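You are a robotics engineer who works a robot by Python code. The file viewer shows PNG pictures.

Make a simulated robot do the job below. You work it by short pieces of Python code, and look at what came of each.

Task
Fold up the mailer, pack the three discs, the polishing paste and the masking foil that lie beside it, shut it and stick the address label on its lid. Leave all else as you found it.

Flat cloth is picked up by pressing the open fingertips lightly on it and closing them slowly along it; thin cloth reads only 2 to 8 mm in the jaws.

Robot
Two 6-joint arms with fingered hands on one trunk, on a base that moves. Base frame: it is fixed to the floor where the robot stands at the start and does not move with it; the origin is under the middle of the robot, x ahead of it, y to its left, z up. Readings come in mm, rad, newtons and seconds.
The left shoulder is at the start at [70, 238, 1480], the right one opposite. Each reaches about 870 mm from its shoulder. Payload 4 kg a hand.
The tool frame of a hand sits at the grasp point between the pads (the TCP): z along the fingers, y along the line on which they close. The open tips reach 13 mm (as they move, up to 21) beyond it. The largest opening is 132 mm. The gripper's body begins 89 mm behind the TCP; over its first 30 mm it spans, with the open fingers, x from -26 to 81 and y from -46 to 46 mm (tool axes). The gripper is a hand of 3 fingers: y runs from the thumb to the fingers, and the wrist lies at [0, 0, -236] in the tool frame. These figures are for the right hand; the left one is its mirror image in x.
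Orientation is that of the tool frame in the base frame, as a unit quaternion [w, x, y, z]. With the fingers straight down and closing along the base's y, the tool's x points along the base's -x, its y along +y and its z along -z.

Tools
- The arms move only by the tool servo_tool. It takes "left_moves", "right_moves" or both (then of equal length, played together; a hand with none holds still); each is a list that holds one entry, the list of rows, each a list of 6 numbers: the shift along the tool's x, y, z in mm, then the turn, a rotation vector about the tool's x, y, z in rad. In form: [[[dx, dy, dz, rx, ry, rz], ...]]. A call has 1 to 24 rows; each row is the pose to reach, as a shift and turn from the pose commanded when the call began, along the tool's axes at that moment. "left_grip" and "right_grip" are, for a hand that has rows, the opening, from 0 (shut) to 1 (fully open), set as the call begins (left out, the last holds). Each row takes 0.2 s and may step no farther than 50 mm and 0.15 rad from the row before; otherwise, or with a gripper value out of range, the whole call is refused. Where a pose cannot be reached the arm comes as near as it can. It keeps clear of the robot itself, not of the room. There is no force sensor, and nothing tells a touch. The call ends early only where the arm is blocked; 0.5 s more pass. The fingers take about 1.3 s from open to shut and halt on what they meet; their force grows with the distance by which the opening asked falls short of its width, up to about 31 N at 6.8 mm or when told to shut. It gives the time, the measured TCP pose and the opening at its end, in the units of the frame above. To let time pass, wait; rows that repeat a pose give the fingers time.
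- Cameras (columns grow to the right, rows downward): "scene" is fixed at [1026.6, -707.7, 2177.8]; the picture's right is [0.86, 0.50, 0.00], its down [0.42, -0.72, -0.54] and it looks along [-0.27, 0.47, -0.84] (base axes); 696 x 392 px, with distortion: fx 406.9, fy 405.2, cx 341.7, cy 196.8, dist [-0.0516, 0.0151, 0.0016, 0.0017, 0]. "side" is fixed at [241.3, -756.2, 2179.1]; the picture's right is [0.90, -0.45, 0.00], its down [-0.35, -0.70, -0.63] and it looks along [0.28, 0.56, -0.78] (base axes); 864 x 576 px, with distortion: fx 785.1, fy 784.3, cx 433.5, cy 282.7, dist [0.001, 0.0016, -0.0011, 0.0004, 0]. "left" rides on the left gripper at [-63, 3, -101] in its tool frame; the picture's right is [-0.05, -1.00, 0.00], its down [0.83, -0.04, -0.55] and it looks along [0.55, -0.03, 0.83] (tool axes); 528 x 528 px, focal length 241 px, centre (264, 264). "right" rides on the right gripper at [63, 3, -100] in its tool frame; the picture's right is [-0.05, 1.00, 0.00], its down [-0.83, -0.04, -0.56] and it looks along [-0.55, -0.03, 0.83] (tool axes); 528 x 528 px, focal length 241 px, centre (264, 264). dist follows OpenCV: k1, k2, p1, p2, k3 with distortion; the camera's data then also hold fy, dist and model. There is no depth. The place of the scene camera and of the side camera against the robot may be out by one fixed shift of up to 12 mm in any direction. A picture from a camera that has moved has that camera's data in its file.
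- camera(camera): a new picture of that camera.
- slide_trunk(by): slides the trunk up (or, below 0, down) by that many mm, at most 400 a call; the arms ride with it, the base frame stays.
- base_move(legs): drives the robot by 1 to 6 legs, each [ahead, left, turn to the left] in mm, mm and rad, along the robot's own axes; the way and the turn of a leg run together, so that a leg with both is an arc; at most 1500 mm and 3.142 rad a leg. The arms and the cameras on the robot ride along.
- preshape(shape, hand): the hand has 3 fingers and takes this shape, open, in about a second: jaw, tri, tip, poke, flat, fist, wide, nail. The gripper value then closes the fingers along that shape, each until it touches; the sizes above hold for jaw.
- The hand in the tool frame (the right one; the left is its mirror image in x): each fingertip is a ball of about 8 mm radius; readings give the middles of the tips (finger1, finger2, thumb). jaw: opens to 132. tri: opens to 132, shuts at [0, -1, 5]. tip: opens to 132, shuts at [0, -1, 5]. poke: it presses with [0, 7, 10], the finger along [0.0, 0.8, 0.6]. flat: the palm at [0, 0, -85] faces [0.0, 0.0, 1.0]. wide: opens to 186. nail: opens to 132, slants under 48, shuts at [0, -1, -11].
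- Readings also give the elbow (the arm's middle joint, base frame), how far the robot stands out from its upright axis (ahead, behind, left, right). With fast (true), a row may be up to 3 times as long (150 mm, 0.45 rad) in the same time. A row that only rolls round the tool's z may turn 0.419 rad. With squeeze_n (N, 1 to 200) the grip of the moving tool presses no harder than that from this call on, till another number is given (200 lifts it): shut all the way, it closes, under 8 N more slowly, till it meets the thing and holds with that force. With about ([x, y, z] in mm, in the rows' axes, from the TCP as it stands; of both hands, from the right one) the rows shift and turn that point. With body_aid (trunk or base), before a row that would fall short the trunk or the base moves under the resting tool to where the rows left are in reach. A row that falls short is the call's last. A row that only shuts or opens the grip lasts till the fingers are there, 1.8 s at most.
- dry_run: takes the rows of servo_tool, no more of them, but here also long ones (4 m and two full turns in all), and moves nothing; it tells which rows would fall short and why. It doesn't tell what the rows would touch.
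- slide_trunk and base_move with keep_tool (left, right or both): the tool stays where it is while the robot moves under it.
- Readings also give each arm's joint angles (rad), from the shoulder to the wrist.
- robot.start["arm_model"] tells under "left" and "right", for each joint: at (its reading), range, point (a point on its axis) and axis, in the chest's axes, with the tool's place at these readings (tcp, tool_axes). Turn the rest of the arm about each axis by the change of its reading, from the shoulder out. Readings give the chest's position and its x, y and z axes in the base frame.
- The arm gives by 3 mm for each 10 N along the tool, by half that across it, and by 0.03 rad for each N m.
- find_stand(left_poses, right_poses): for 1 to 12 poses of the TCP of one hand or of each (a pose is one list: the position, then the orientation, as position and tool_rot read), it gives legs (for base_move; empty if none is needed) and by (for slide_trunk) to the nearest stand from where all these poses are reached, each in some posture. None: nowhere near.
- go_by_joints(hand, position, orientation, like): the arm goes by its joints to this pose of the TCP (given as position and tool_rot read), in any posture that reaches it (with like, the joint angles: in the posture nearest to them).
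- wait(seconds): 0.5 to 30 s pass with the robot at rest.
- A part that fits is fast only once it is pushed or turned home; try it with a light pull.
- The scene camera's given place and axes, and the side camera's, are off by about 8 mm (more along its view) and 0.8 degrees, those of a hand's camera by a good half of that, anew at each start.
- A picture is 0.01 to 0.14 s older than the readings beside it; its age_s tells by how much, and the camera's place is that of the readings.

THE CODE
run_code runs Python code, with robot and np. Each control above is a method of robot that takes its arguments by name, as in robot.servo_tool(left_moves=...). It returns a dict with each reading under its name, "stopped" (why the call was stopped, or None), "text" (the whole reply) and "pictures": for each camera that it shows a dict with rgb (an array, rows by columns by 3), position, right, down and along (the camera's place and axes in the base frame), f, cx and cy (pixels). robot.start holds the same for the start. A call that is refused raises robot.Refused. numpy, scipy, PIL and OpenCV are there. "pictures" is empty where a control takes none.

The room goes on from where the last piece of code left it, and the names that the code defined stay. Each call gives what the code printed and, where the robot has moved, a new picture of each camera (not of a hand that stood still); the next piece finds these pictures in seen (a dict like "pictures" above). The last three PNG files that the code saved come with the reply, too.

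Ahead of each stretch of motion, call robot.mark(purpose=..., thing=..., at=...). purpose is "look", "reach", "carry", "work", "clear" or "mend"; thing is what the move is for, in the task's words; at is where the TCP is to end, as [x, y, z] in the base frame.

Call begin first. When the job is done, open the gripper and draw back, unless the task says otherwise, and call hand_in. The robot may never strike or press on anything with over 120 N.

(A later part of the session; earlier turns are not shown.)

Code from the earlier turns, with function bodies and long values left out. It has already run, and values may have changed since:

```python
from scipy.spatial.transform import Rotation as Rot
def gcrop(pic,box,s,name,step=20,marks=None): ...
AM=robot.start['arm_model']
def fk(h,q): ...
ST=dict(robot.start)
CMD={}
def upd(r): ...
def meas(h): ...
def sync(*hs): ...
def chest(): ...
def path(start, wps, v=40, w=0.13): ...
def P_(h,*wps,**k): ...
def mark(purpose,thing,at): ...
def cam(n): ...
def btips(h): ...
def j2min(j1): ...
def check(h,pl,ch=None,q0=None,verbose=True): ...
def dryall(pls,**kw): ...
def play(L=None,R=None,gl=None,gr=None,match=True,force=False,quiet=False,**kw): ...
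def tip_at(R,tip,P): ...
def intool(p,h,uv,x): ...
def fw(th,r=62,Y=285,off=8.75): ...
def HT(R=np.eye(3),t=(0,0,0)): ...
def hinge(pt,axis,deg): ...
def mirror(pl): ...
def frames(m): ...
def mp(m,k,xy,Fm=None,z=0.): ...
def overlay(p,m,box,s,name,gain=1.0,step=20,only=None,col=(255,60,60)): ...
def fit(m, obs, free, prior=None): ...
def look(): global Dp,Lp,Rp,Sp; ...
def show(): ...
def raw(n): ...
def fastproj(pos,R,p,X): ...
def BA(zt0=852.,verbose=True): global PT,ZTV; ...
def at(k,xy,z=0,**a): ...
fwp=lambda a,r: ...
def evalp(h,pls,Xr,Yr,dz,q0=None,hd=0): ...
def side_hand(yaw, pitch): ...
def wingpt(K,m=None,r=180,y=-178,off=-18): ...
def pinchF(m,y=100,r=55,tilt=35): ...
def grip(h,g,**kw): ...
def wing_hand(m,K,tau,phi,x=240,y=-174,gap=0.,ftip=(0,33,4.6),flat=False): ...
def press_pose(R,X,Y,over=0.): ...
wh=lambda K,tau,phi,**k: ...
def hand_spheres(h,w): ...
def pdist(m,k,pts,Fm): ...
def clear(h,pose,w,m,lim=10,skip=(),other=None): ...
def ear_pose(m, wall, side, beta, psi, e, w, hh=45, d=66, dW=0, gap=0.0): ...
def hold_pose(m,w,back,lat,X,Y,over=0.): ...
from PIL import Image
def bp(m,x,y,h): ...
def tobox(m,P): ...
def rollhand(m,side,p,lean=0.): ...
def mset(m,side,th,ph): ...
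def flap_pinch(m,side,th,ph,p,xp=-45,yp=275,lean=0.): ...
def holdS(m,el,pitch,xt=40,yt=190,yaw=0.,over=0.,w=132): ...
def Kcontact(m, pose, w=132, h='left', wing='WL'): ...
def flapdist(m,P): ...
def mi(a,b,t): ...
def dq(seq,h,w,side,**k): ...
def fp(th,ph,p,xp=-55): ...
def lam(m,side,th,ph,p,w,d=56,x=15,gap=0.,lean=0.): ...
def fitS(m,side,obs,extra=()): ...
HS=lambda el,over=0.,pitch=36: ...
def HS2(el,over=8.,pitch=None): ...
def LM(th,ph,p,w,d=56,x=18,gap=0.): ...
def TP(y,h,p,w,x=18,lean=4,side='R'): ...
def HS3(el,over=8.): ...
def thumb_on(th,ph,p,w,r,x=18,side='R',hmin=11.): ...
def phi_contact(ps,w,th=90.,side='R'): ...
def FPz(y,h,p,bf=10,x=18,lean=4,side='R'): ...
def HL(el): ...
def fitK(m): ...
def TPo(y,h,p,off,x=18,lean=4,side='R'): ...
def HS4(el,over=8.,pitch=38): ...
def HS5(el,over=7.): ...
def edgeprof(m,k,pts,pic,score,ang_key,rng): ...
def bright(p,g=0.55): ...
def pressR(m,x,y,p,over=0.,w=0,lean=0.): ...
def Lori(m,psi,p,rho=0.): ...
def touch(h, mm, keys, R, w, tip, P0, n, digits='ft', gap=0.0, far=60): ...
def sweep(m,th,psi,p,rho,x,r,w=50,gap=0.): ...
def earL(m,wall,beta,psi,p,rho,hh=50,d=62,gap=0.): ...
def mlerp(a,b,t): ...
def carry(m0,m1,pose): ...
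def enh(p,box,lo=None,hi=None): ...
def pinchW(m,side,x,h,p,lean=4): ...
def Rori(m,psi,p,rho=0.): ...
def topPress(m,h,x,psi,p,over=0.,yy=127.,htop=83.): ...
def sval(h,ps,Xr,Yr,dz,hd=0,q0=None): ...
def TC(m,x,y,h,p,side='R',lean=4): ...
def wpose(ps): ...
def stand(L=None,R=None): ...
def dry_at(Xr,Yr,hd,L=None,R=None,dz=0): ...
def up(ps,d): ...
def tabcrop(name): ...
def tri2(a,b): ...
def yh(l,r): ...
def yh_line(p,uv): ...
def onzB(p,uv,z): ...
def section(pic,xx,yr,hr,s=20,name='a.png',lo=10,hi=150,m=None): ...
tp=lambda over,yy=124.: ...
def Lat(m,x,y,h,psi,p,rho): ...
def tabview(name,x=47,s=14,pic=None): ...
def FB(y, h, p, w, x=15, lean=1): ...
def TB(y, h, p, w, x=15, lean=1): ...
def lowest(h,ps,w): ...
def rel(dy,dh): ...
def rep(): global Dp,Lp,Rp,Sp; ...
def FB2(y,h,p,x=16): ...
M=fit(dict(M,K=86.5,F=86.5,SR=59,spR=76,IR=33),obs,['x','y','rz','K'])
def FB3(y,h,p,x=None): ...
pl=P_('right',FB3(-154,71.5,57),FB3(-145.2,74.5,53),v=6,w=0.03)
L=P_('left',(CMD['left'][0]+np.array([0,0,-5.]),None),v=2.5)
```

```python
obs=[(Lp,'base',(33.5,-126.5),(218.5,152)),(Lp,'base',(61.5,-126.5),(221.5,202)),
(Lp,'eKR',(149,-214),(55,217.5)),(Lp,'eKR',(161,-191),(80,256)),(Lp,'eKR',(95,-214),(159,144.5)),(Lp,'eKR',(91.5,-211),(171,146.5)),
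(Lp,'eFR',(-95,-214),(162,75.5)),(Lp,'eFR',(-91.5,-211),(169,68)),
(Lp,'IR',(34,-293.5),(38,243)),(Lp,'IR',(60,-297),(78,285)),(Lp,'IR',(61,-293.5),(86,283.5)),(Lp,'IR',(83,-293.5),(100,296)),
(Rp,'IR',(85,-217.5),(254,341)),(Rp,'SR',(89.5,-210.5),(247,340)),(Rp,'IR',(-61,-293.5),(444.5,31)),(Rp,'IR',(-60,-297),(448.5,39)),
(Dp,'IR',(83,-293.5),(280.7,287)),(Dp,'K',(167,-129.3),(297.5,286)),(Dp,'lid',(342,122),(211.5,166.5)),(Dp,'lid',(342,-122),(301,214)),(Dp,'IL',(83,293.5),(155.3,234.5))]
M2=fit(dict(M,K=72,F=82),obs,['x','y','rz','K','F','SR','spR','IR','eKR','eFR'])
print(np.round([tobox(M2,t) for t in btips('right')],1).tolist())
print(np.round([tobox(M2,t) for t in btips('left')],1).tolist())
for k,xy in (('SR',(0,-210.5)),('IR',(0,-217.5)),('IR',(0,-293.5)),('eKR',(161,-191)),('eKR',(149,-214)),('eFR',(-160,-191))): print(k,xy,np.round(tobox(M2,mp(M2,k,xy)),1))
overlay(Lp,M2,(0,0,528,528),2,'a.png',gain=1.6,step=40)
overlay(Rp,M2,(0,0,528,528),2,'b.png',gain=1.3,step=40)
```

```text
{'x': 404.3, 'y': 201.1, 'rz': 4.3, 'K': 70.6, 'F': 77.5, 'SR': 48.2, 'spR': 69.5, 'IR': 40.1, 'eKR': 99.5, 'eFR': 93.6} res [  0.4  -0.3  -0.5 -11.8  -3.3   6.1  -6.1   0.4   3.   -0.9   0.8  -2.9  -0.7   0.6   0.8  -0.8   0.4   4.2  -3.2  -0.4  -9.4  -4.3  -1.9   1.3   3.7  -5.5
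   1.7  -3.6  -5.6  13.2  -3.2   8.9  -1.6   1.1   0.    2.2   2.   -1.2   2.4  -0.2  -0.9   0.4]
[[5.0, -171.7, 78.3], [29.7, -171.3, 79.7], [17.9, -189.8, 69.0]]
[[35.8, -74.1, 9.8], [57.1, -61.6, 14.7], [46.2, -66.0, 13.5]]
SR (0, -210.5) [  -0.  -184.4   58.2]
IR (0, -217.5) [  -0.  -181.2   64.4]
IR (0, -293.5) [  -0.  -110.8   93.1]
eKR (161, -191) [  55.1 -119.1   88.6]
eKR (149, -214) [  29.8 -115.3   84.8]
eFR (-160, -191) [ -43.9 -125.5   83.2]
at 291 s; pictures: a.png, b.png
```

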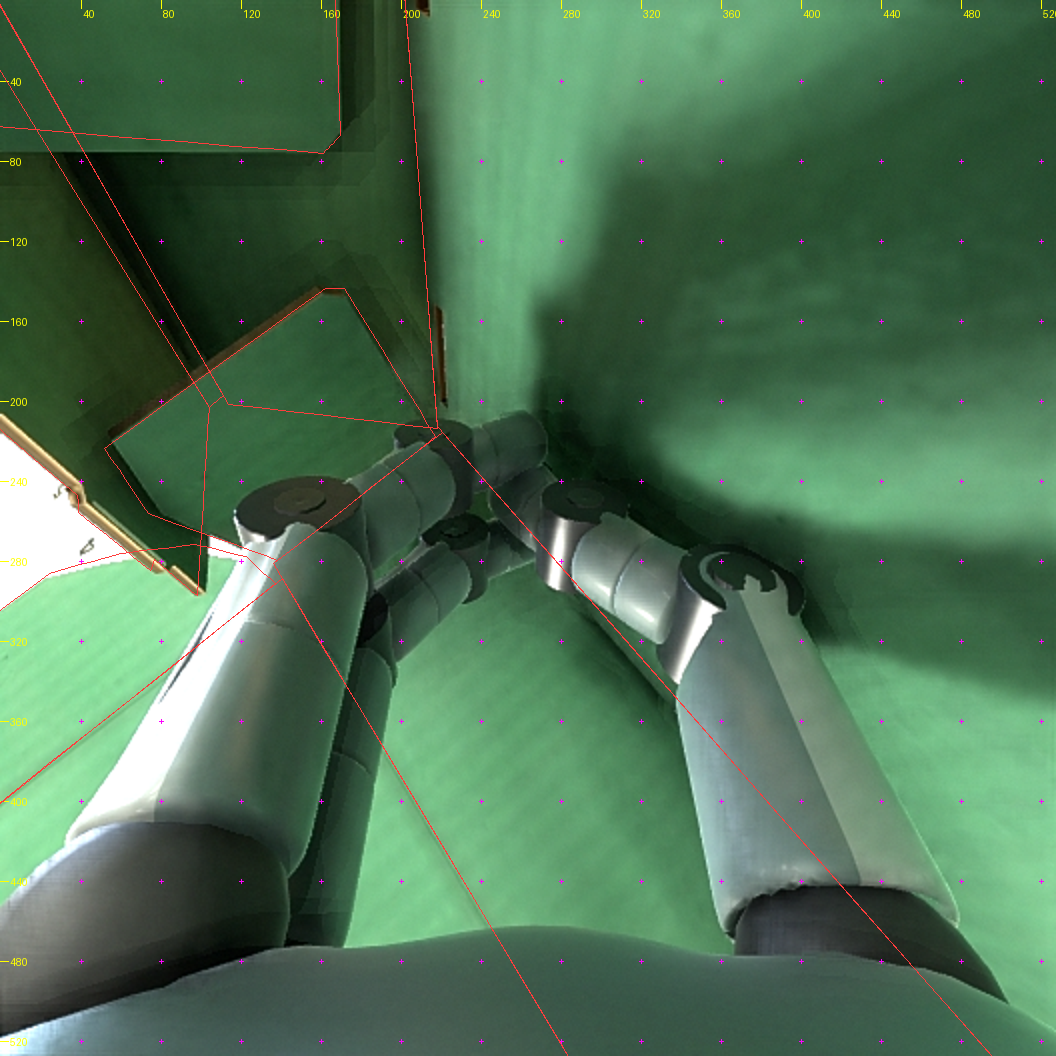

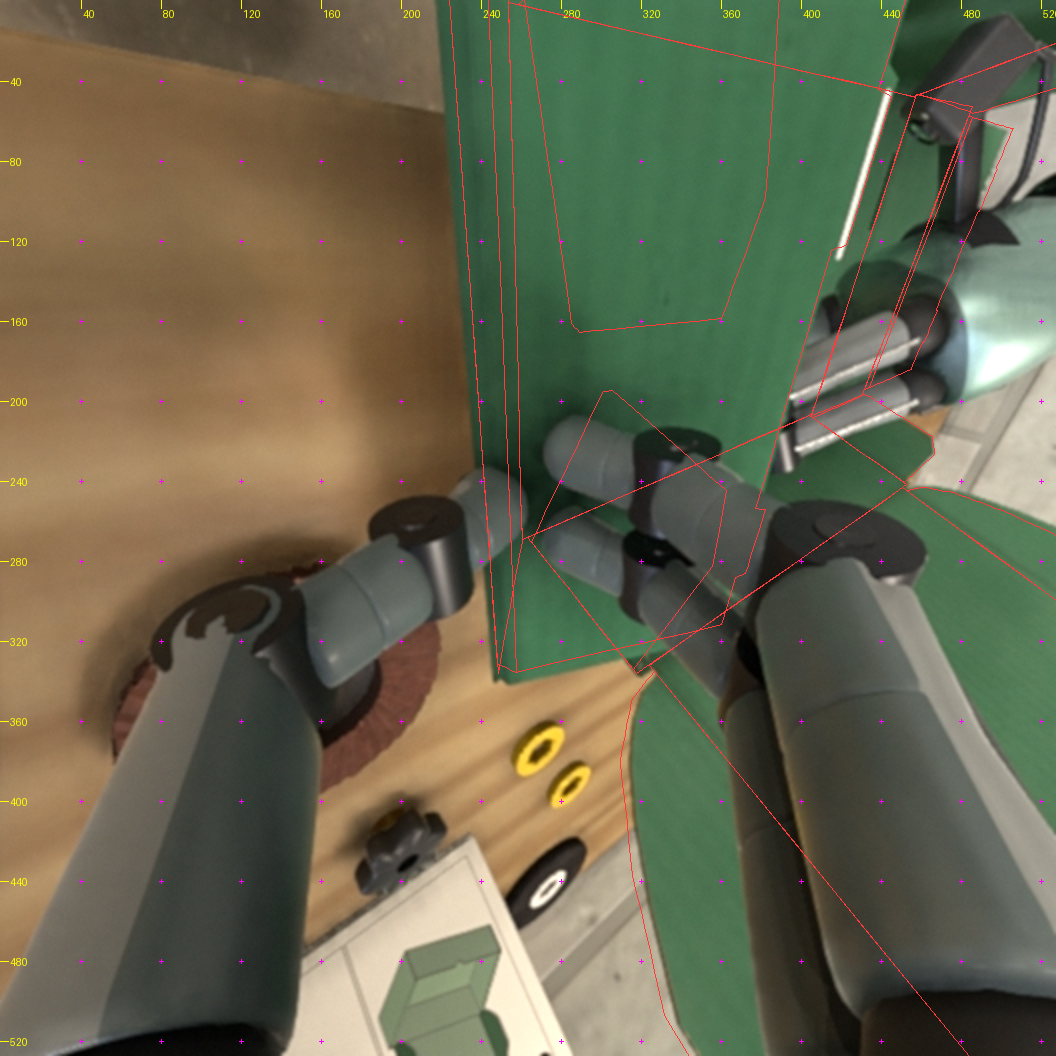

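```python
print(ST['text'])
cp,cR=chest()
for h in ('left','right'):
    p,R=meas(h); sh=cp+cR@np.array([66,238 if h=='left' else -238,0]); 
    print(h,'wrist dist meas',np.linalg.norm(p-R[:,2]*236-sh),'cmd',np.linalg.norm(CMD[h][0]-CMD[h][1][:,2]*236-sh), 'd tool',R.T@(CMD[h][0]-p),'rot',np.degrees(Rot.from_matrix(R.T@CMD[h][1]).as_rotvec()))
    q=np.array(ST[h+'_joint angles']); f=fk(h,q); print(' fk-meas',cR@f[0]+cp-p, AM[h]['range'])
print(robot.dry_run(right_moves=[[[0,0,0,0,0,0]]],left_moves=[[[0,0,0,0,0,0]]])['text'])
```

```text
t: 290.7
left_position: [357.4, 313.1, 866.1]
left_tool_rot: [0.351, 0.832, 0.328, 0.278]
left_width: 0.0
left_shape: jaw
left_fingertips: [[-12.5, 3.3, 5.1], [12.3, 0.2, 2.5], [0.6, 1.6, 1.7]]
left_joint angles: [0.393, -0.04, 0.0, 0.635, 1.138, -0.754, -2.007]
left_elbow: [-40.3, 314.7, 1195.8]
right_position: [390.6, 194.1, 929.1]
right_tool_rot: [-0.07, -0.249, 0.917, 0.304]
right_width: 6.2
right_shape: jaw
right_fingertips: [[12.2, 12.0, 5.9], [-12.6, 12.3, 5.0], [0.0, -8.5, 2.7]]
right_joint angles: [0.639, -0.061, 0.0, 0.63, 0.604, -1.342, -1.803]
right_elbow: [199.8, -61.3, 1240.5]
left joints allow a turn about the tool's z of: [0.873, -5.061]
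right joints allow a turn about the tool's z of: [4.712, -1.047]
trunk travel left (down, up): [-925.0, 15.0]
robot x, y, heading: [-151.3, 20.3, 0.424]
stands out: [617.0, 269.0, 292.0, 298.0]
chest position: [-151.7, 16.8, 1478.9]
chest axes: [[0.9118, 0.4106, 0.0024], [-0.4106, 0.9118, 0.0016], [-0.0015, -0.0025, 1.0]]
left wrist dist meas 625.4222872455981 cmd 632.5977155625101 d tool [-4.4 -4.4  2.7] rot [-2.  -0.3 -0.3]
 fk-meas [-1.8  0.7  2. ] [[-1.15192, 2.96706], [-0.40143, 2.56563], [0.0, 0.0], [0.03491, 2.51327], [-2.86234, 2.86234], [-2.00713, 2.00713], [-3.00197, 3.00197]]
right wrist dist meas 625.7715222479806 cmd 631.6045190958645 d tool [ 0.5  2.8 10.3] rot [-0.7  0.4  0.3]
 fk-meas [-1.8  1.   2.1] [[-1.15192, 2.96706], [-0.40143, 2.56563], [0.0, 0.0], [0.03491, 2.51327], [-2.86234, 2.86234], [-2.00713, 2.00713], [-3.00197, 3.00197]]
every row is in reach
left fingertips at the last pose, as now bent (base frame): [[353.0, 296.0, 859.0], [365.0, 317.0, 862.0], [357.0, 308.0, 861.0]]
right fingertips at the last pose, as now bent (base frame): [[370.0, 203.0, 925.0], [390.0, 216.0, 926.0], [390.0, 193.0, 912.0]]
at 293 s; pictures: scene, side
```

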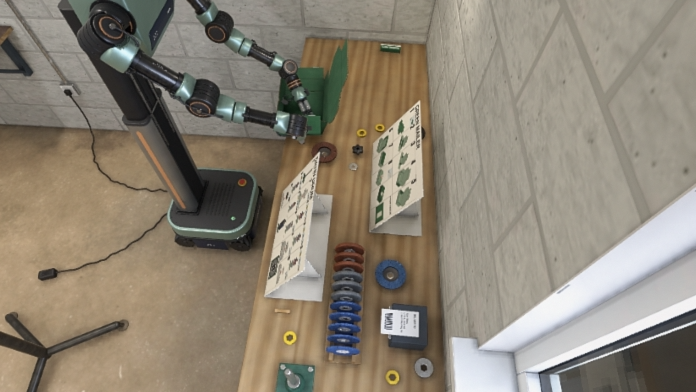

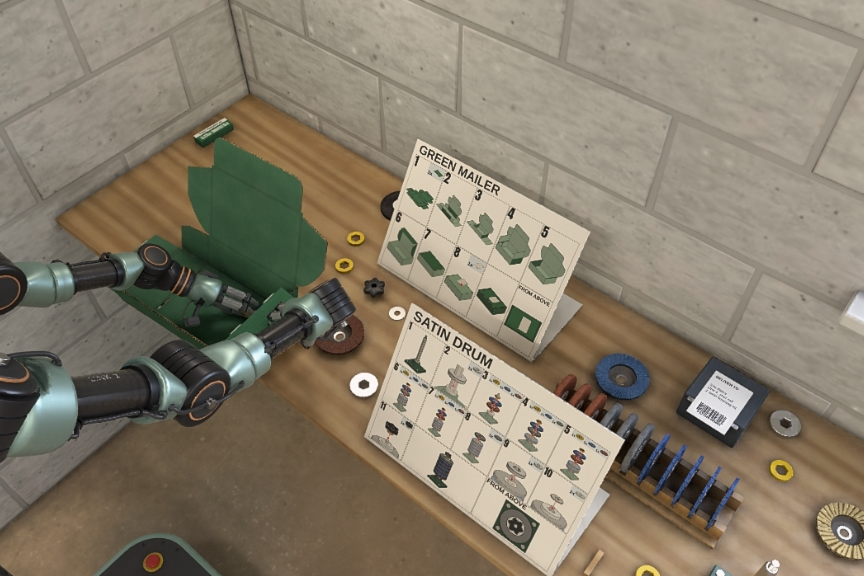

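```python
upd(robot.wait(seconds=0.5)); show(); rep()
print(np.round([tobox(M2,t) for t in btips('right')],1).tolist())
overlay(Lp,M2,(0,0,528,528),2,'a.png',gain=1.6,step=40)
overlay(Rp,M2,(0,0,528,528),2,'b.png',gain=1.3,step=40)
```

```text
left p [453.9 140.8 866.1] cmd-meas [-3.1 -1.  -6. ] dang 2.0 w 0.0 q [0.391, -0.042, 0.0, 0.635, 1.14, -0.754, -2.007]
right p [435.5  22.6 929.8] cmd-meas [-0.9  4.1 -7.3] dang 0.4 w 6.9 q [0.646, -0.061, 0.0, 0.614, 0.62, -1.342, -1.81]
chest [-132.1   78.2 1480. ] [0.06, -0.13, 0.26]
[[-4.8, -154.3, 79.2], [19.1, -155.8, 79.9], [8.4, -175.1, 65.5]] [[12.2, 12.0, 5.9], [-11.7, 11.1, 5.0], [-0.9, -12.9, 4.5]] 6.9
[[5.0, -167.6, 79.2], [28.9, -168.2, 79.9], [18.9, -187.9, 65.5]]
at 296 s; pictures: scene, side, a.png, b.png
```

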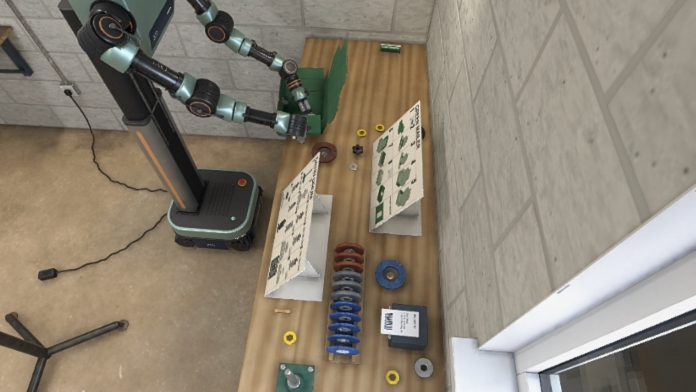

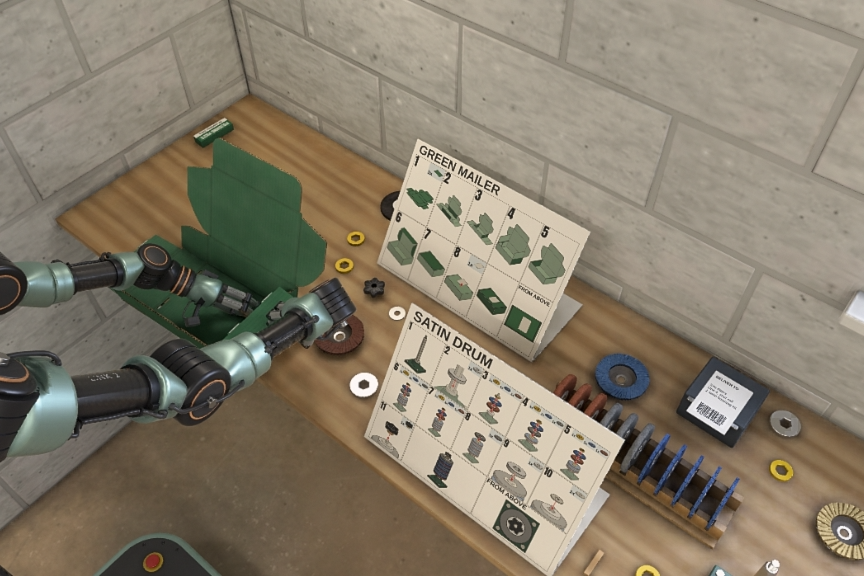

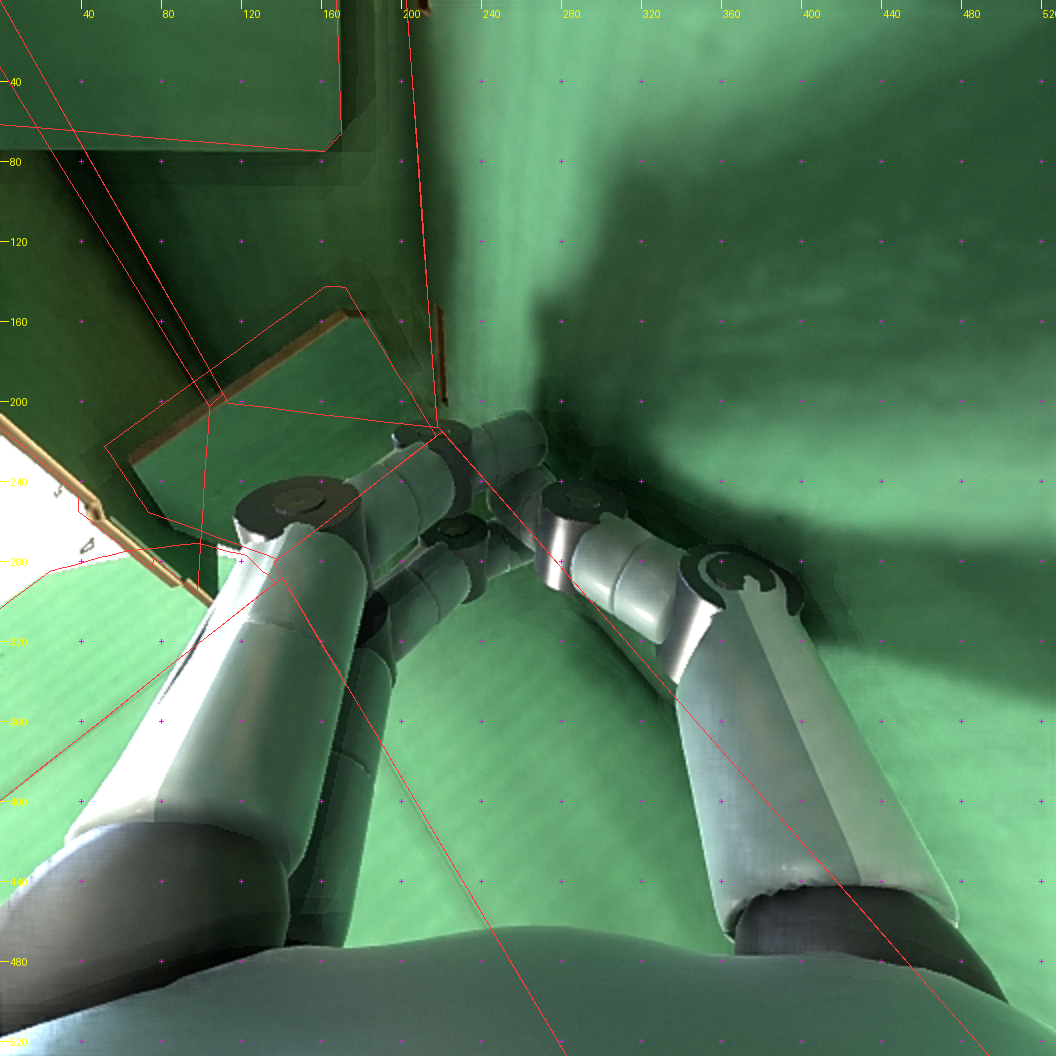

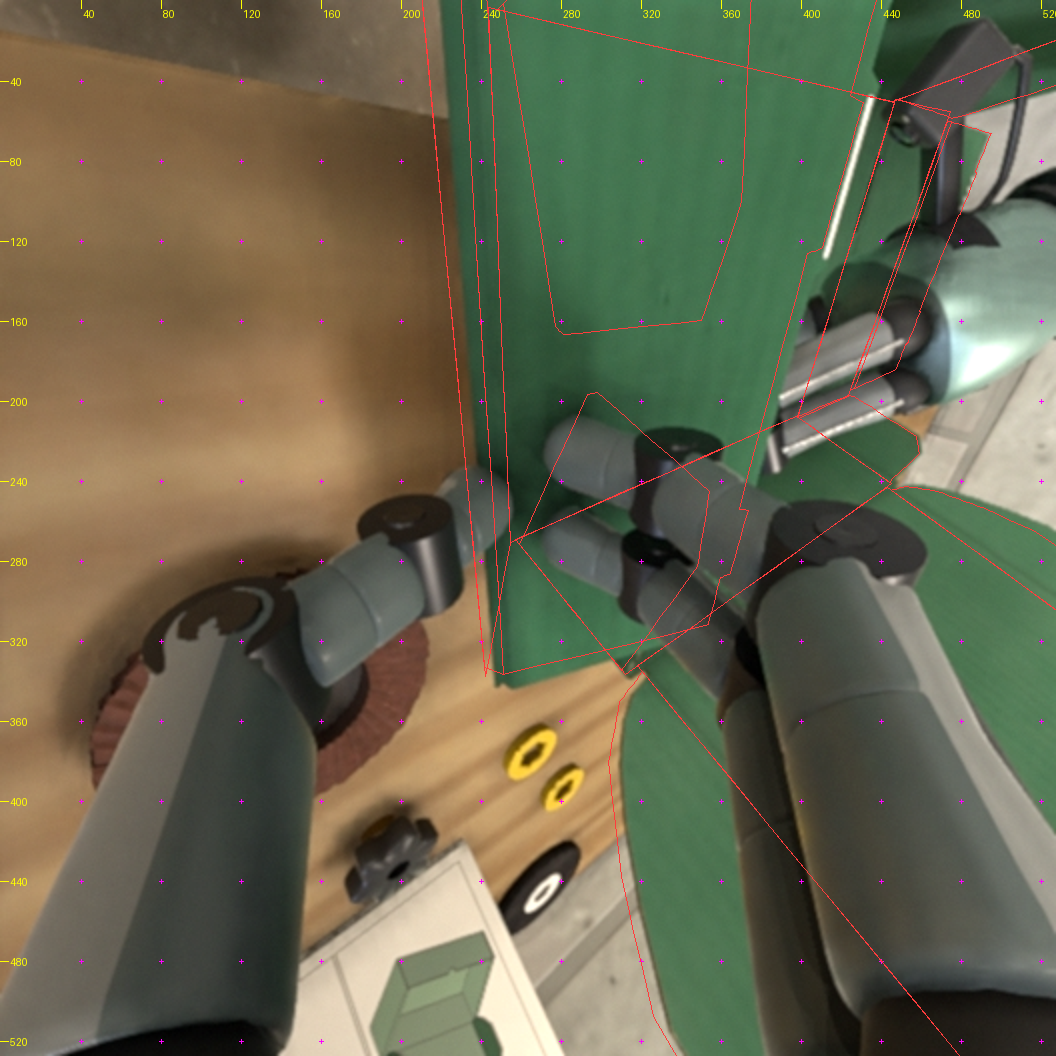

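```python
M=dict(M2,SR=52,spR=62,IR=45,eKR=105,eFR=95,x=404.5,y=200.0,rz=4.5)
print(np.round([tobox(M,t) for t in btips('right')],1).tolist())
for k,xy in (('SR',(0,-210.5)),('IR',(0,-217.5)),('IR',(0,-293.5)),('eKR',(161,-191)),('eFR',(-160,-191))): print(k,xy,np.round(tobox(M,mp(M,k,xy)),1))
def hookW(m,r,y,psi,p,rho,w,gap=0.):
    R=Lori(m,psi,p,rho); Fm=frames(m); n=Fm['WL'][:3,2]
    T_=np.array([[12,w/2+8.5,5.],[-12,w/2+8.5,5.]])@R.T; c=T_.mean(0); k=np.argmax(T_@n)
    P=mp(m,'WL',(88.5+r,y),Fm); return P-c-n*(9.25+gap+(T_[k]-c)@n),R
for r,y in ((130,150),(150,160),(180,165)):
  for psi,p,rho in ((25,40,10),(35,40,10),(35,50,20),(25,55,20),(40,45,20)):
    a=hookW(M,r,y,psi,p,rho,45,gap=6)
    ml=300*(r-78.5)/r/7.9; mw=300/r*(y-122)/5.3
    Mu=dict(M,K=89,lid=ml,WL=mw,eKR=90)
    b=hookW(Mu,r,y,psi,p,rho,45)
    cp,cR=chest(); sh=cp+cR@np.array([66,238,0])
    print(r,y,psi,p,rho,'d',[round(np.linalg.norm(q[0]-q[1][:,2]*236-sh)) for q in (a,b)],[np.round(sval('left',q,-132,78,0)[:3],2).tolist() for q in (a,b)],clear('left',a,45,M,lim=4),clear('left',b,45,Mu,lim=4),'ml %.0f'%ml)
```

```text
[[4.4, -166.4, 79.2], [28.3, -167.1, 79.9], [18.3, -186.8, 65.5]]
SR (0, -210.5) [   0.  -180.5   61.5]
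IR (0, -217.5) [  -0.  -177.7   67.9]
IR (0, -293.5) [  -0.  -106.7   95.1]
eKR (161, -191) [  56.3 -113.3   88.2]
eFR (-160, -191) [ -44.  -123.9   83.1]
130 150 25 40 10 d [637, 579] [[0.0, 0.59, 0.36], [0.0, 0.55, 0.78]] ['WL:fprox -13'] ['WL:ftip -0'] ml 15
130 150 35 40 10 d [611, 555] [[0.0, 0.51, 0.71], [0.0, 0.53, 0.78]] ['WL:fmid -10'] ['WL:ftip -0'] ml 15
130 150 35 50 20 d [604, 545] [[0.0, 0.49, 0.68], [0.0, 0.5, 0.75]] ['WL:fmid -10'] ['WL:palm -4'] ml 15
130 150 25 55 20 d [622, 560] [[0.0, 0.53, 0.63], [0.0, 0.5, 0.66]] ['WL:fprox -14'] ['WL:palm -4'] ml 15
130 150 40 45 20 d [597, 539] [[0.0, 0.47, 0.69], [0.0, 0.5, 0.76]] ['WL:fmid -11'] ['WL:fprox -6'] ml 15
150 160 25 40 10 d [634, 562] [[0.0, 0.61, 0.43], [0.0, 0.59, 0.76]] ['WL:fprox -11'] ['WL:ftip -0'] ml 18
150 160 35 40 10 d [607, 538] [[0.0, 0.53, 0.73], [0.0, 0.58, 0.83]] ['WL:fmid -10'] ['WL:ftip -0'] ml 18
150 160 35 50 20 d [601, 527] [[0.0, 0.52, 0.71], [0.0, 0.55, 0.79]] ['WL:fmid -9'] ['WL:ftip -0'] ml 18
150 160 25 55 20 d [621, 543] [[0.0, 0.56, 0.65], [0.0, 0.54, 0.63]] ['WL:fprox -14'] ['WL:ftip -0'] ml 18
150 160 40 45 20 d [594, 522] [[0.0, 0.5, 0.71], [0.0, 0.56, 0.81]] ['WL:fmid -11'] ['WL:ftip -0'] ml 18
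180 165 25 40 10 d [629, 537] [[0.0, 0.63, 0.52], [0.0, 0.65, 0.75]] ['WL:fmid -10'] ['WL:ftip -0'] ml 21
180 165 35 40 10 d [602, 512] [[0.0, 0.56, 0.75], [0.0, 0.64, 0.9]] ['WL:fmid -10'] ['WL:ftip -0'] ml 21
180 165 35 50 20 d [597, 502] [[0.0, 0.54, 0.72], [0.0, 0.61, 0.76]] ['WL:fmid -9'] ['WL:ftip -0'] ml 21
180 165 25 55 20 d [617, 518] [[0.0, 0.58, 0.68], [0.0, 0.59, 0.59]] ['WL:fprox -11'] ['WL:ftip -0'] ml 21
180 165 40 45 20 d [588, 496] [[0.0, 0.53, 0.73], [0.0, 0.62, 0.87]] ['WL:fmid -11'] ['WL:ftip -0'] ml 21
at 296 s; pictures: none, as the robot has not moved
```

```python
import itertools
def mind(h,pose,w,m,keys,skipN=()):
    Sx,N=hand_spheres(h,w); pts=Sx[:,:3]@pose[1].T+pose[0]; Fm=frames(m); ok=np.array([n not in skipN for n in N])
    return min((pdist(m,k,pts[ok],Fm)-Sx[ok,3]).min() for k in keys)
res=[]
cp,cR=chest(); sh=cp+cR@np.array([66,238,0])
for (r,y),psi,p,rho,w in itertools.product(((125,160),(140,170),(155,176),(180,176),(215,176)),(10,20,30,40),(15,25,35,45),(-25,-10,5),(45,70)):
    a=hookW(M,r,y,psi,p,rho,w,gap=4)
    d=np.linalg.norm(a[0]-a[1][:,2]*236-sh)
    if d>620: continue
    c=mind('left',a,w,M,['WL','lid','eKL','K','tuck'],('ftip','fdist'))
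    if c<0: continue
    res.append((r,y,psi,p,rho,w,round(d),round(c,1),round(mind('left',a,w,M,['WL']),1),np.round(sval('left',a,-132,78,0)[:3],2).tolist()))
for x in res: print(x)
```

```text
(215, 176, 30, 35, -10, 45, 613, np.float64(0.5), np.float64(-0.8), [0.0, 0.64, 0.74])
(215, 176, 30, 35, 5, 45, 615, np.float64(1.9), np.float64(0.8), [0.0, 0.64, 0.72])
(215, 176, 30, 45, 5, 45, 604, np.float64(0.2), np.float64(-0.2), [0.0, 0.62, 0.71])
at 296 s; pictures: none, as the robot has not moved
```

```python
sync('left')
p0,R0_=CMD['left']
HK=dict(r=215,psi=30,p=35,rho=5,w=45)
hk=lambda m,y,gap=0.,psi=None: hookW(m,HK['r'],y,psi or HK['psi'],HK['p'],HK['rho'],HK['w'],gap)
A=(bp(M,30,-15,75),Lori(M,30,35,92))
B=(bp(M,60,150,185),Lori(M,30,35,35))
C0=hk(M,222,-12,26); C1=hk(M,212,7,24); D=hk(M,174,4,28)
def mK(t): return dict(M,K=M['K']+(89-M['K'])*t,lid=21*min(1,0.45+0.55*t) if t>0 else 0,WL=12*min(1,0.45+0.55*t) if t>0 else 0,eKR=105-15*t)
L1=P_('left',A,B,C0,C1+(20,),D+(15,),v=40)
for i,ps in enumerate(L1): print(i,np.round(tobox(M,ps[0])),clear('left',ps,0 if i<4 else 45,M,lim=8,other=('right',meas('right'),7)))
check('left',L1)
L2=path(L1[-1],[hk(mK(t),174) for t in (0.01,0.33,0.66,1.0)],v=18)
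check('left',L1+L2); print(len(L1),len(L2),[np.round(tobox(M,p[0])).tolist() for p in L2])
print(dryall({'left':L1+L2}))
Mu=mK(1)
print('right now',clear('right',meas('right'),7,Mu,lim=25,skip=('SR','spR','IR')))
for y,h,p,w in ((-140,86,58,25),(-125,87,62,25),(-110,86,65,25)):
    print(y,clear('right',FB(y,h,p,w,x=16),w,Mu,lim=25,skip=('SR','spR','IR','eKR','eFR')))
```

```text
0 [ 37. -39.  44.] []
1 [ 30. -15.  75.] []
2 [34.  6. 89.] []
3 [ 38.  26. 102.] []
4 [ 41.  47. 116.] []
5 [ 45.  68. 130.] []
6 [ 49.  88. 144.] []
7 [ 52. 109. 157.] []
8 [ 56. 129. 171.] []
9 [ 60. 150. 185.] []
10 [ 77. 166. 190.] []
11 [ 95. 182. 194.] []
12 [112. 198. 199.] []
13 [129. 214. 204.] []
14 [138. 209. 200.] []
15 [147. 205. 197.] []
16 [146. 191. 197.] ['WL:ftip 6']
17 [145. 178. 198.] ['WL:fdist 3']
18 [145. 164. 198.] ['WL:fdist 1']
left n 19 ikerr 6.0 margin 0.15 self 0.15 |j6|>0.86 jump 0.28 armYmax 652 armZmin 981 q [0.68, 0.38, 0.0, 0.67, 1.28, -1.26, -0.08]
left n 27 ikerr 6.0 margin 0.15 self 0.15 |j6|>0.86 jump 0.28 armYmax 652 armZmin 981 q [0.08, 0.58, 0.0, 1.49, 1.46, -1.13, 0.27]
19 8 [[128.0, 164.0, 203.0], [112.0, 164.0, 209.0], [97.0, 164.0, 211.0], [81.0, 164.0, 214.0], [65.0, 165.0, 214.0], [49.0, 165.0, 214.0], [32.0, 165.0, 211.0], [16.0, 165.0, 208.0]]
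left hand would fall short: row 14, 15 (row 14: the arm is stretched; short by 12.0 mm and 0.017 rad; another posture of the arm reaches the last pose; with body_aid the robot looks for a place from which the rows are in reach)
left fingertips at the last pose, as now bent (base frame): [[231.0, 500.0, 1056.0], [216.0, 506.0, 1037.0], [222.0, 504.0, 1047.0]]
right now ['WR:fprox 16']
-140 ['WR:palm 9']
-125 ['lid:fprox 23', 'WR:palm -1']
-110 ['lid:fprox 16', 'WR:clip -8']
at 298 s; pictures: scene, side
```

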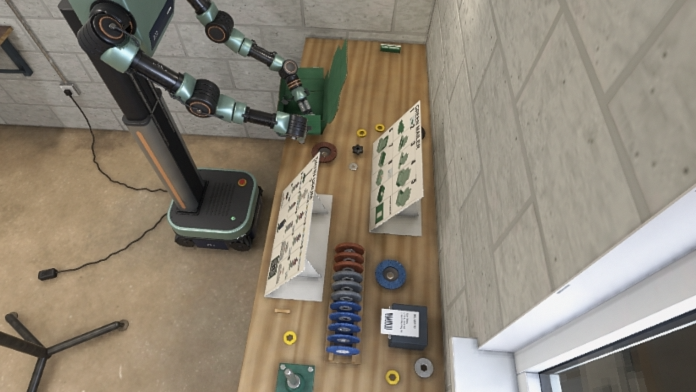

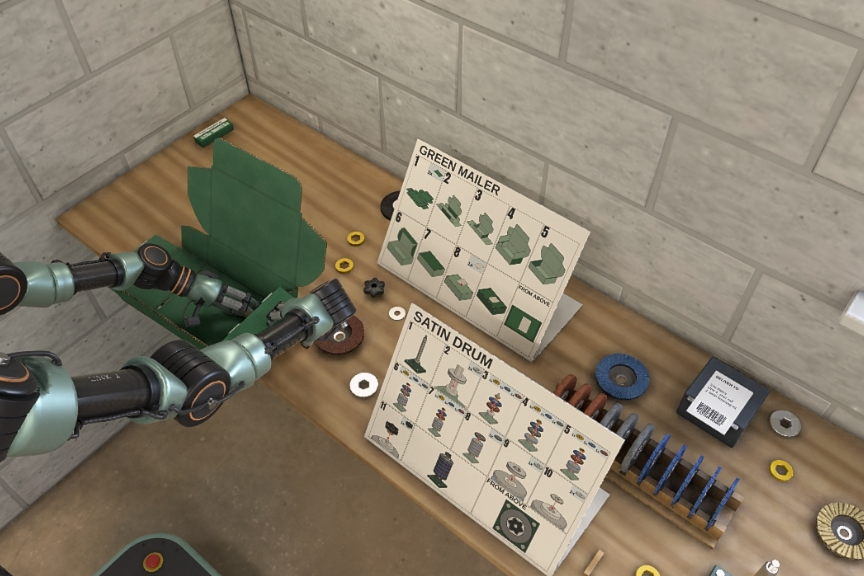

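```python
HK.update(r=218,p=38)
C0=hk(M,216,-16,34); C1=hk(M,207,6,34); D=hk(M,176,5,30)
L1=P_('left',A,B,C0,C1+(20,),D+(16,),v=40)
for i,ps in enumerate(L1[9:]): print(i,np.round(tobox(M,ps[0])),clear('left',ps,45,M,lim=8),round(np.linalg.norm(ps[0]-ps[1][:,2]*236-sh)))
print(dryall({'left':L1}))
```

```text
0 [ 60. 150. 185.] [] 549
1 [ 73. 161. 190.] [] 557
2 [ 87. 171. 194.] [] 565
3 [100. 182. 199.] [] 574
4 [114. 193. 204.] [] 583
5 [127. 203. 208.] [] 593
6 [137. 199. 205.] ['WL:ftip 6'] 601
7 [148. 194. 201.] [] 610
8 [147. 180. 201.] ['WL:fdist 5'] 611
9 [146. 165. 201.] ['WL:fdist 2'] 611
every row is in reach
left fingertips at the last pose, as now bent (base frame): [[347.0, 561.0, 1050.0], [331.0, 567.0, 1031.0], [337.0, 564.0, 1041.0]]
at 300 s; pictures: scene, side
```

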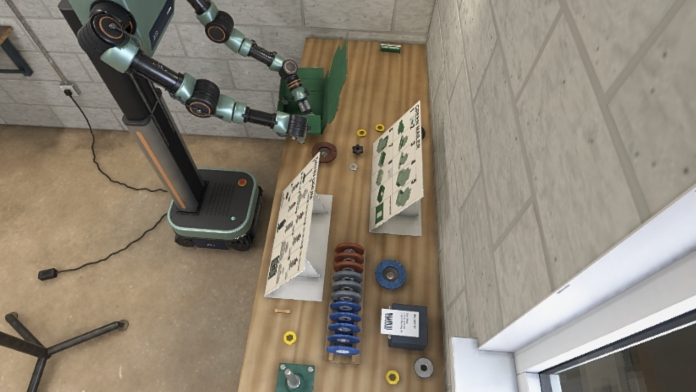

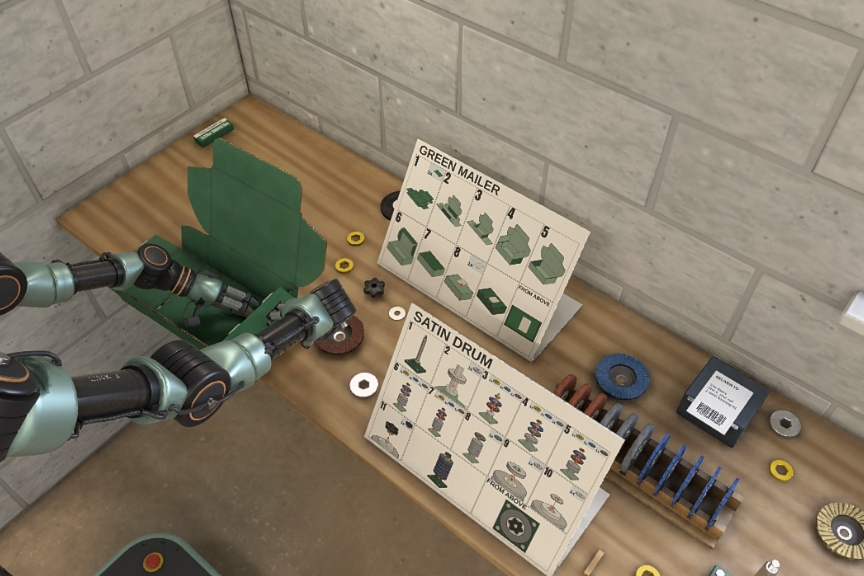

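```python
mark('mend','mailer',D[0])
play(L=L1[:2],quiet=True)
play(L=L1[2:15],gl=45/132)
look()
overlay(Lp,M,(0,0,528,528),2,'a.png',gain=1.2,step=40)
overlay(Dp,M,(100,120,380,400),4,'b.png',gain=1.3)
```

```text
left p [ 513.9  417.5 1045.6] cmd-meas [ 1.2 -4.7 15.7] dang 2.1 w 44.7 q [0.49, 0.485, 0.0, 0.929, 1.358, -1.223, 0.068]
right p [435.8  27.1 922. ] cmd-meas [-1.2 -0.3  0.5] dang 0.3 w 5.7 q [0.625, -0.065, 0.0, 0.634, 0.616, -1.337, -1.812]
chest [-124.2   80.8 1479.5] [-0.04, 0.18, 0.26]
at 306 s; pictures: scene, right, left, side, a.png, b.png
```

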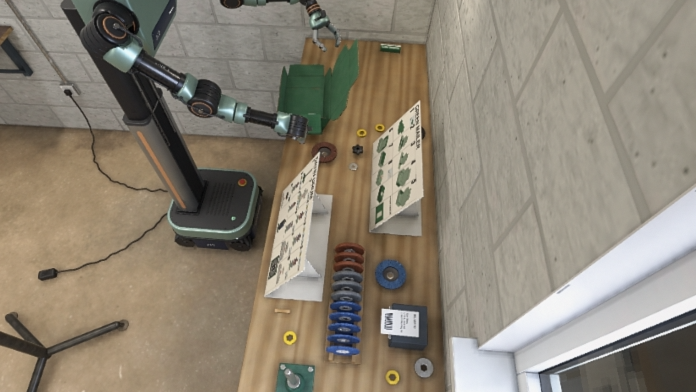

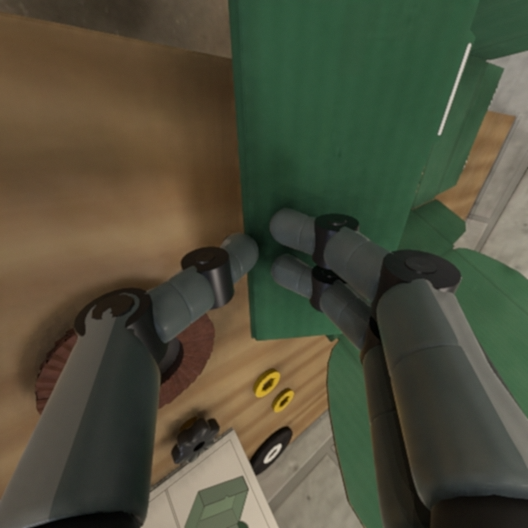

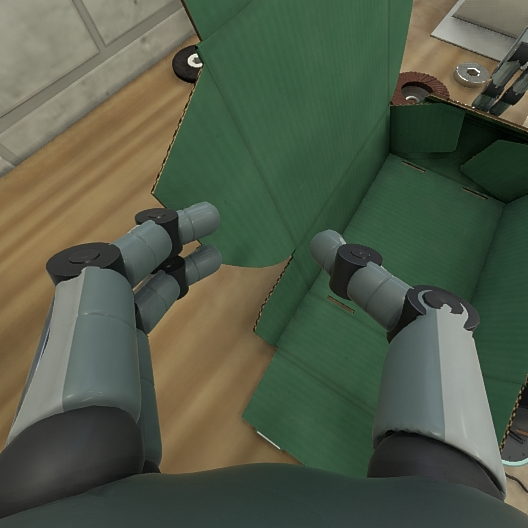

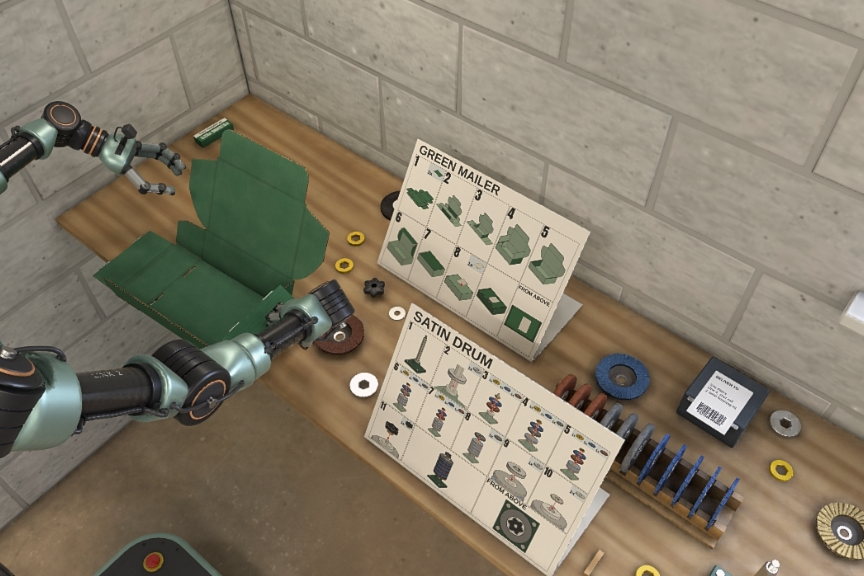

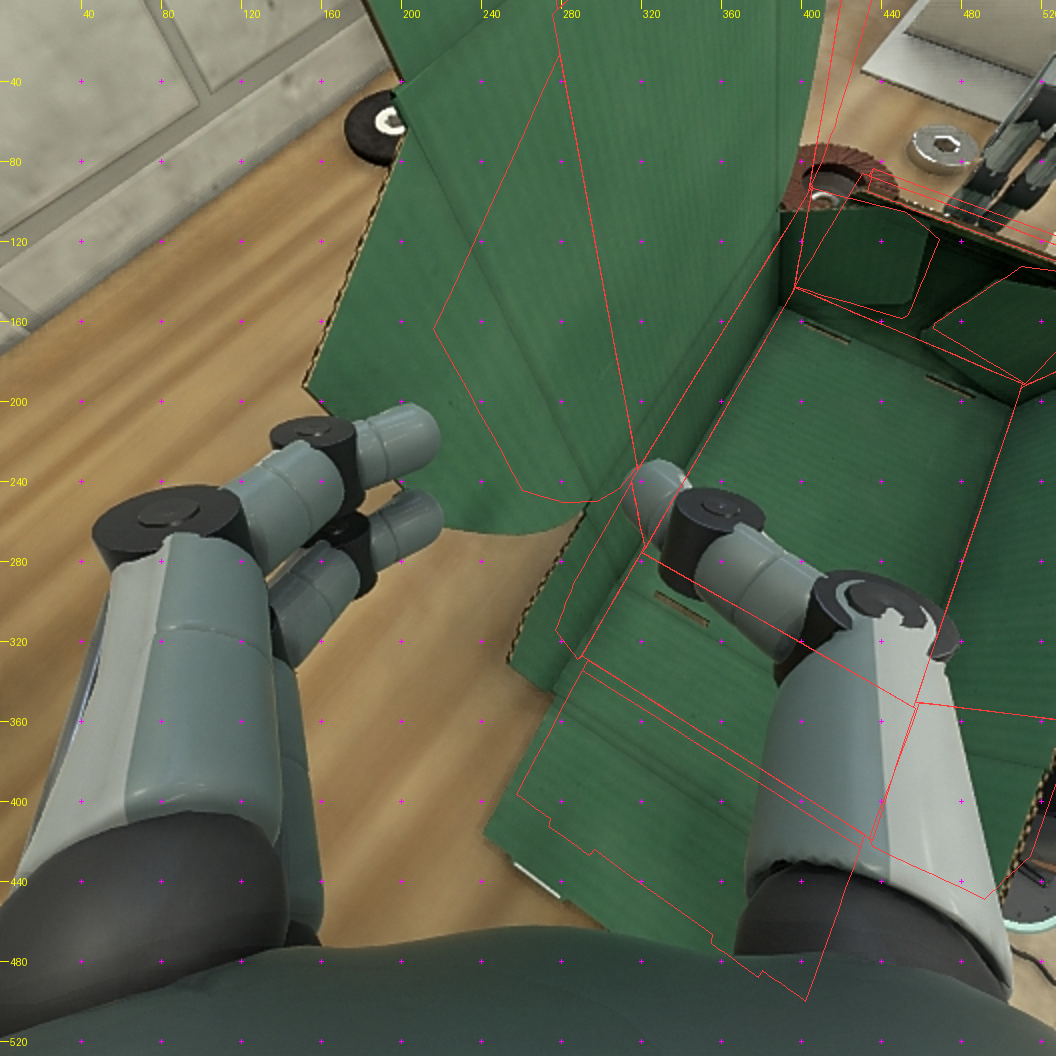

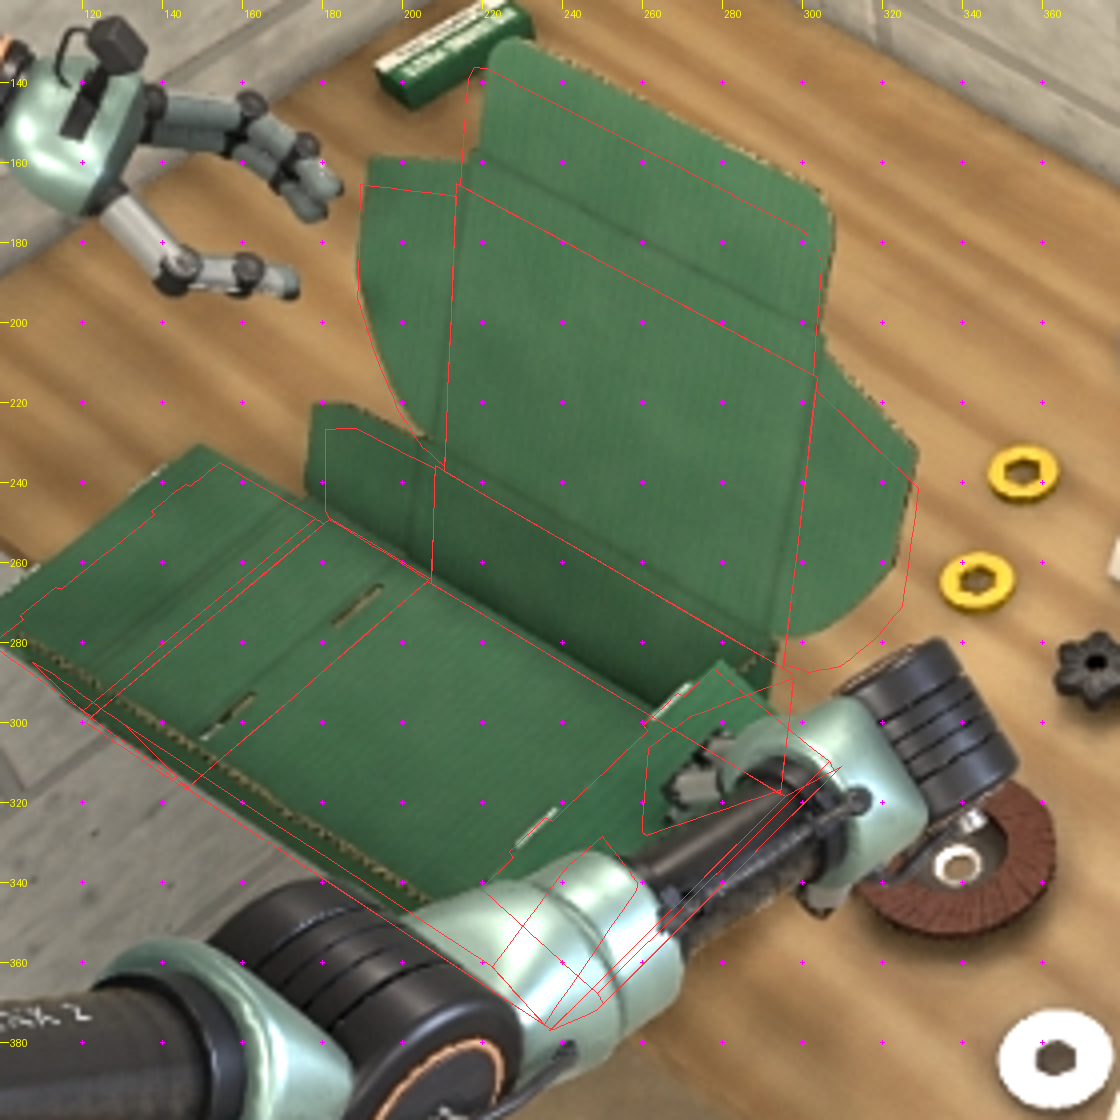

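```python
upd(robot.wait(seconds=0.5)); show(); rep()
gcrop(enh(Lp,(370,60,528,220),5,110),(370,60,528,220),7,'a.png',step=10)
gcrop(enh(Rp,(200,0,528,380),5,150),(200,0,528,380),3.2,'b.png',step=20)
gcrop(enh(Dp,(80,120,340,360),5,170),(80,120,340,360),5,'c.png',step=10)
```

```text
left p [ 513.7  418.1 1046. ] cmd-meas [ 1.5 -5.4 15.3] dang 2.1 w 44.7 q [0.492, 0.487, 0.0, 0.927, 1.358, -1.225, 0.07]
right p [435.4  27.2 922. ] cmd-meas [-0.8 -0.4  0.5] dang 0.4 w 5.7 q [0.625, -0.065, 0.0, 0.632, 0.616, -1.337, -1.812]
chest [-124.5   80.8 1479.5] [-0.04, 0.17, 0.26]
[[5.1, -163.4, 71.4], [28.6, -162.6, 72.1], [17.6, -180.8, 58.1]] [[11.8, 10.8, 5.1], [-11.7, 11.1, 5.0], [0.0, -11.5, 5.1]] 5.7
at 306 s; pictures: scene, side, a.png, b.png, c.png
```

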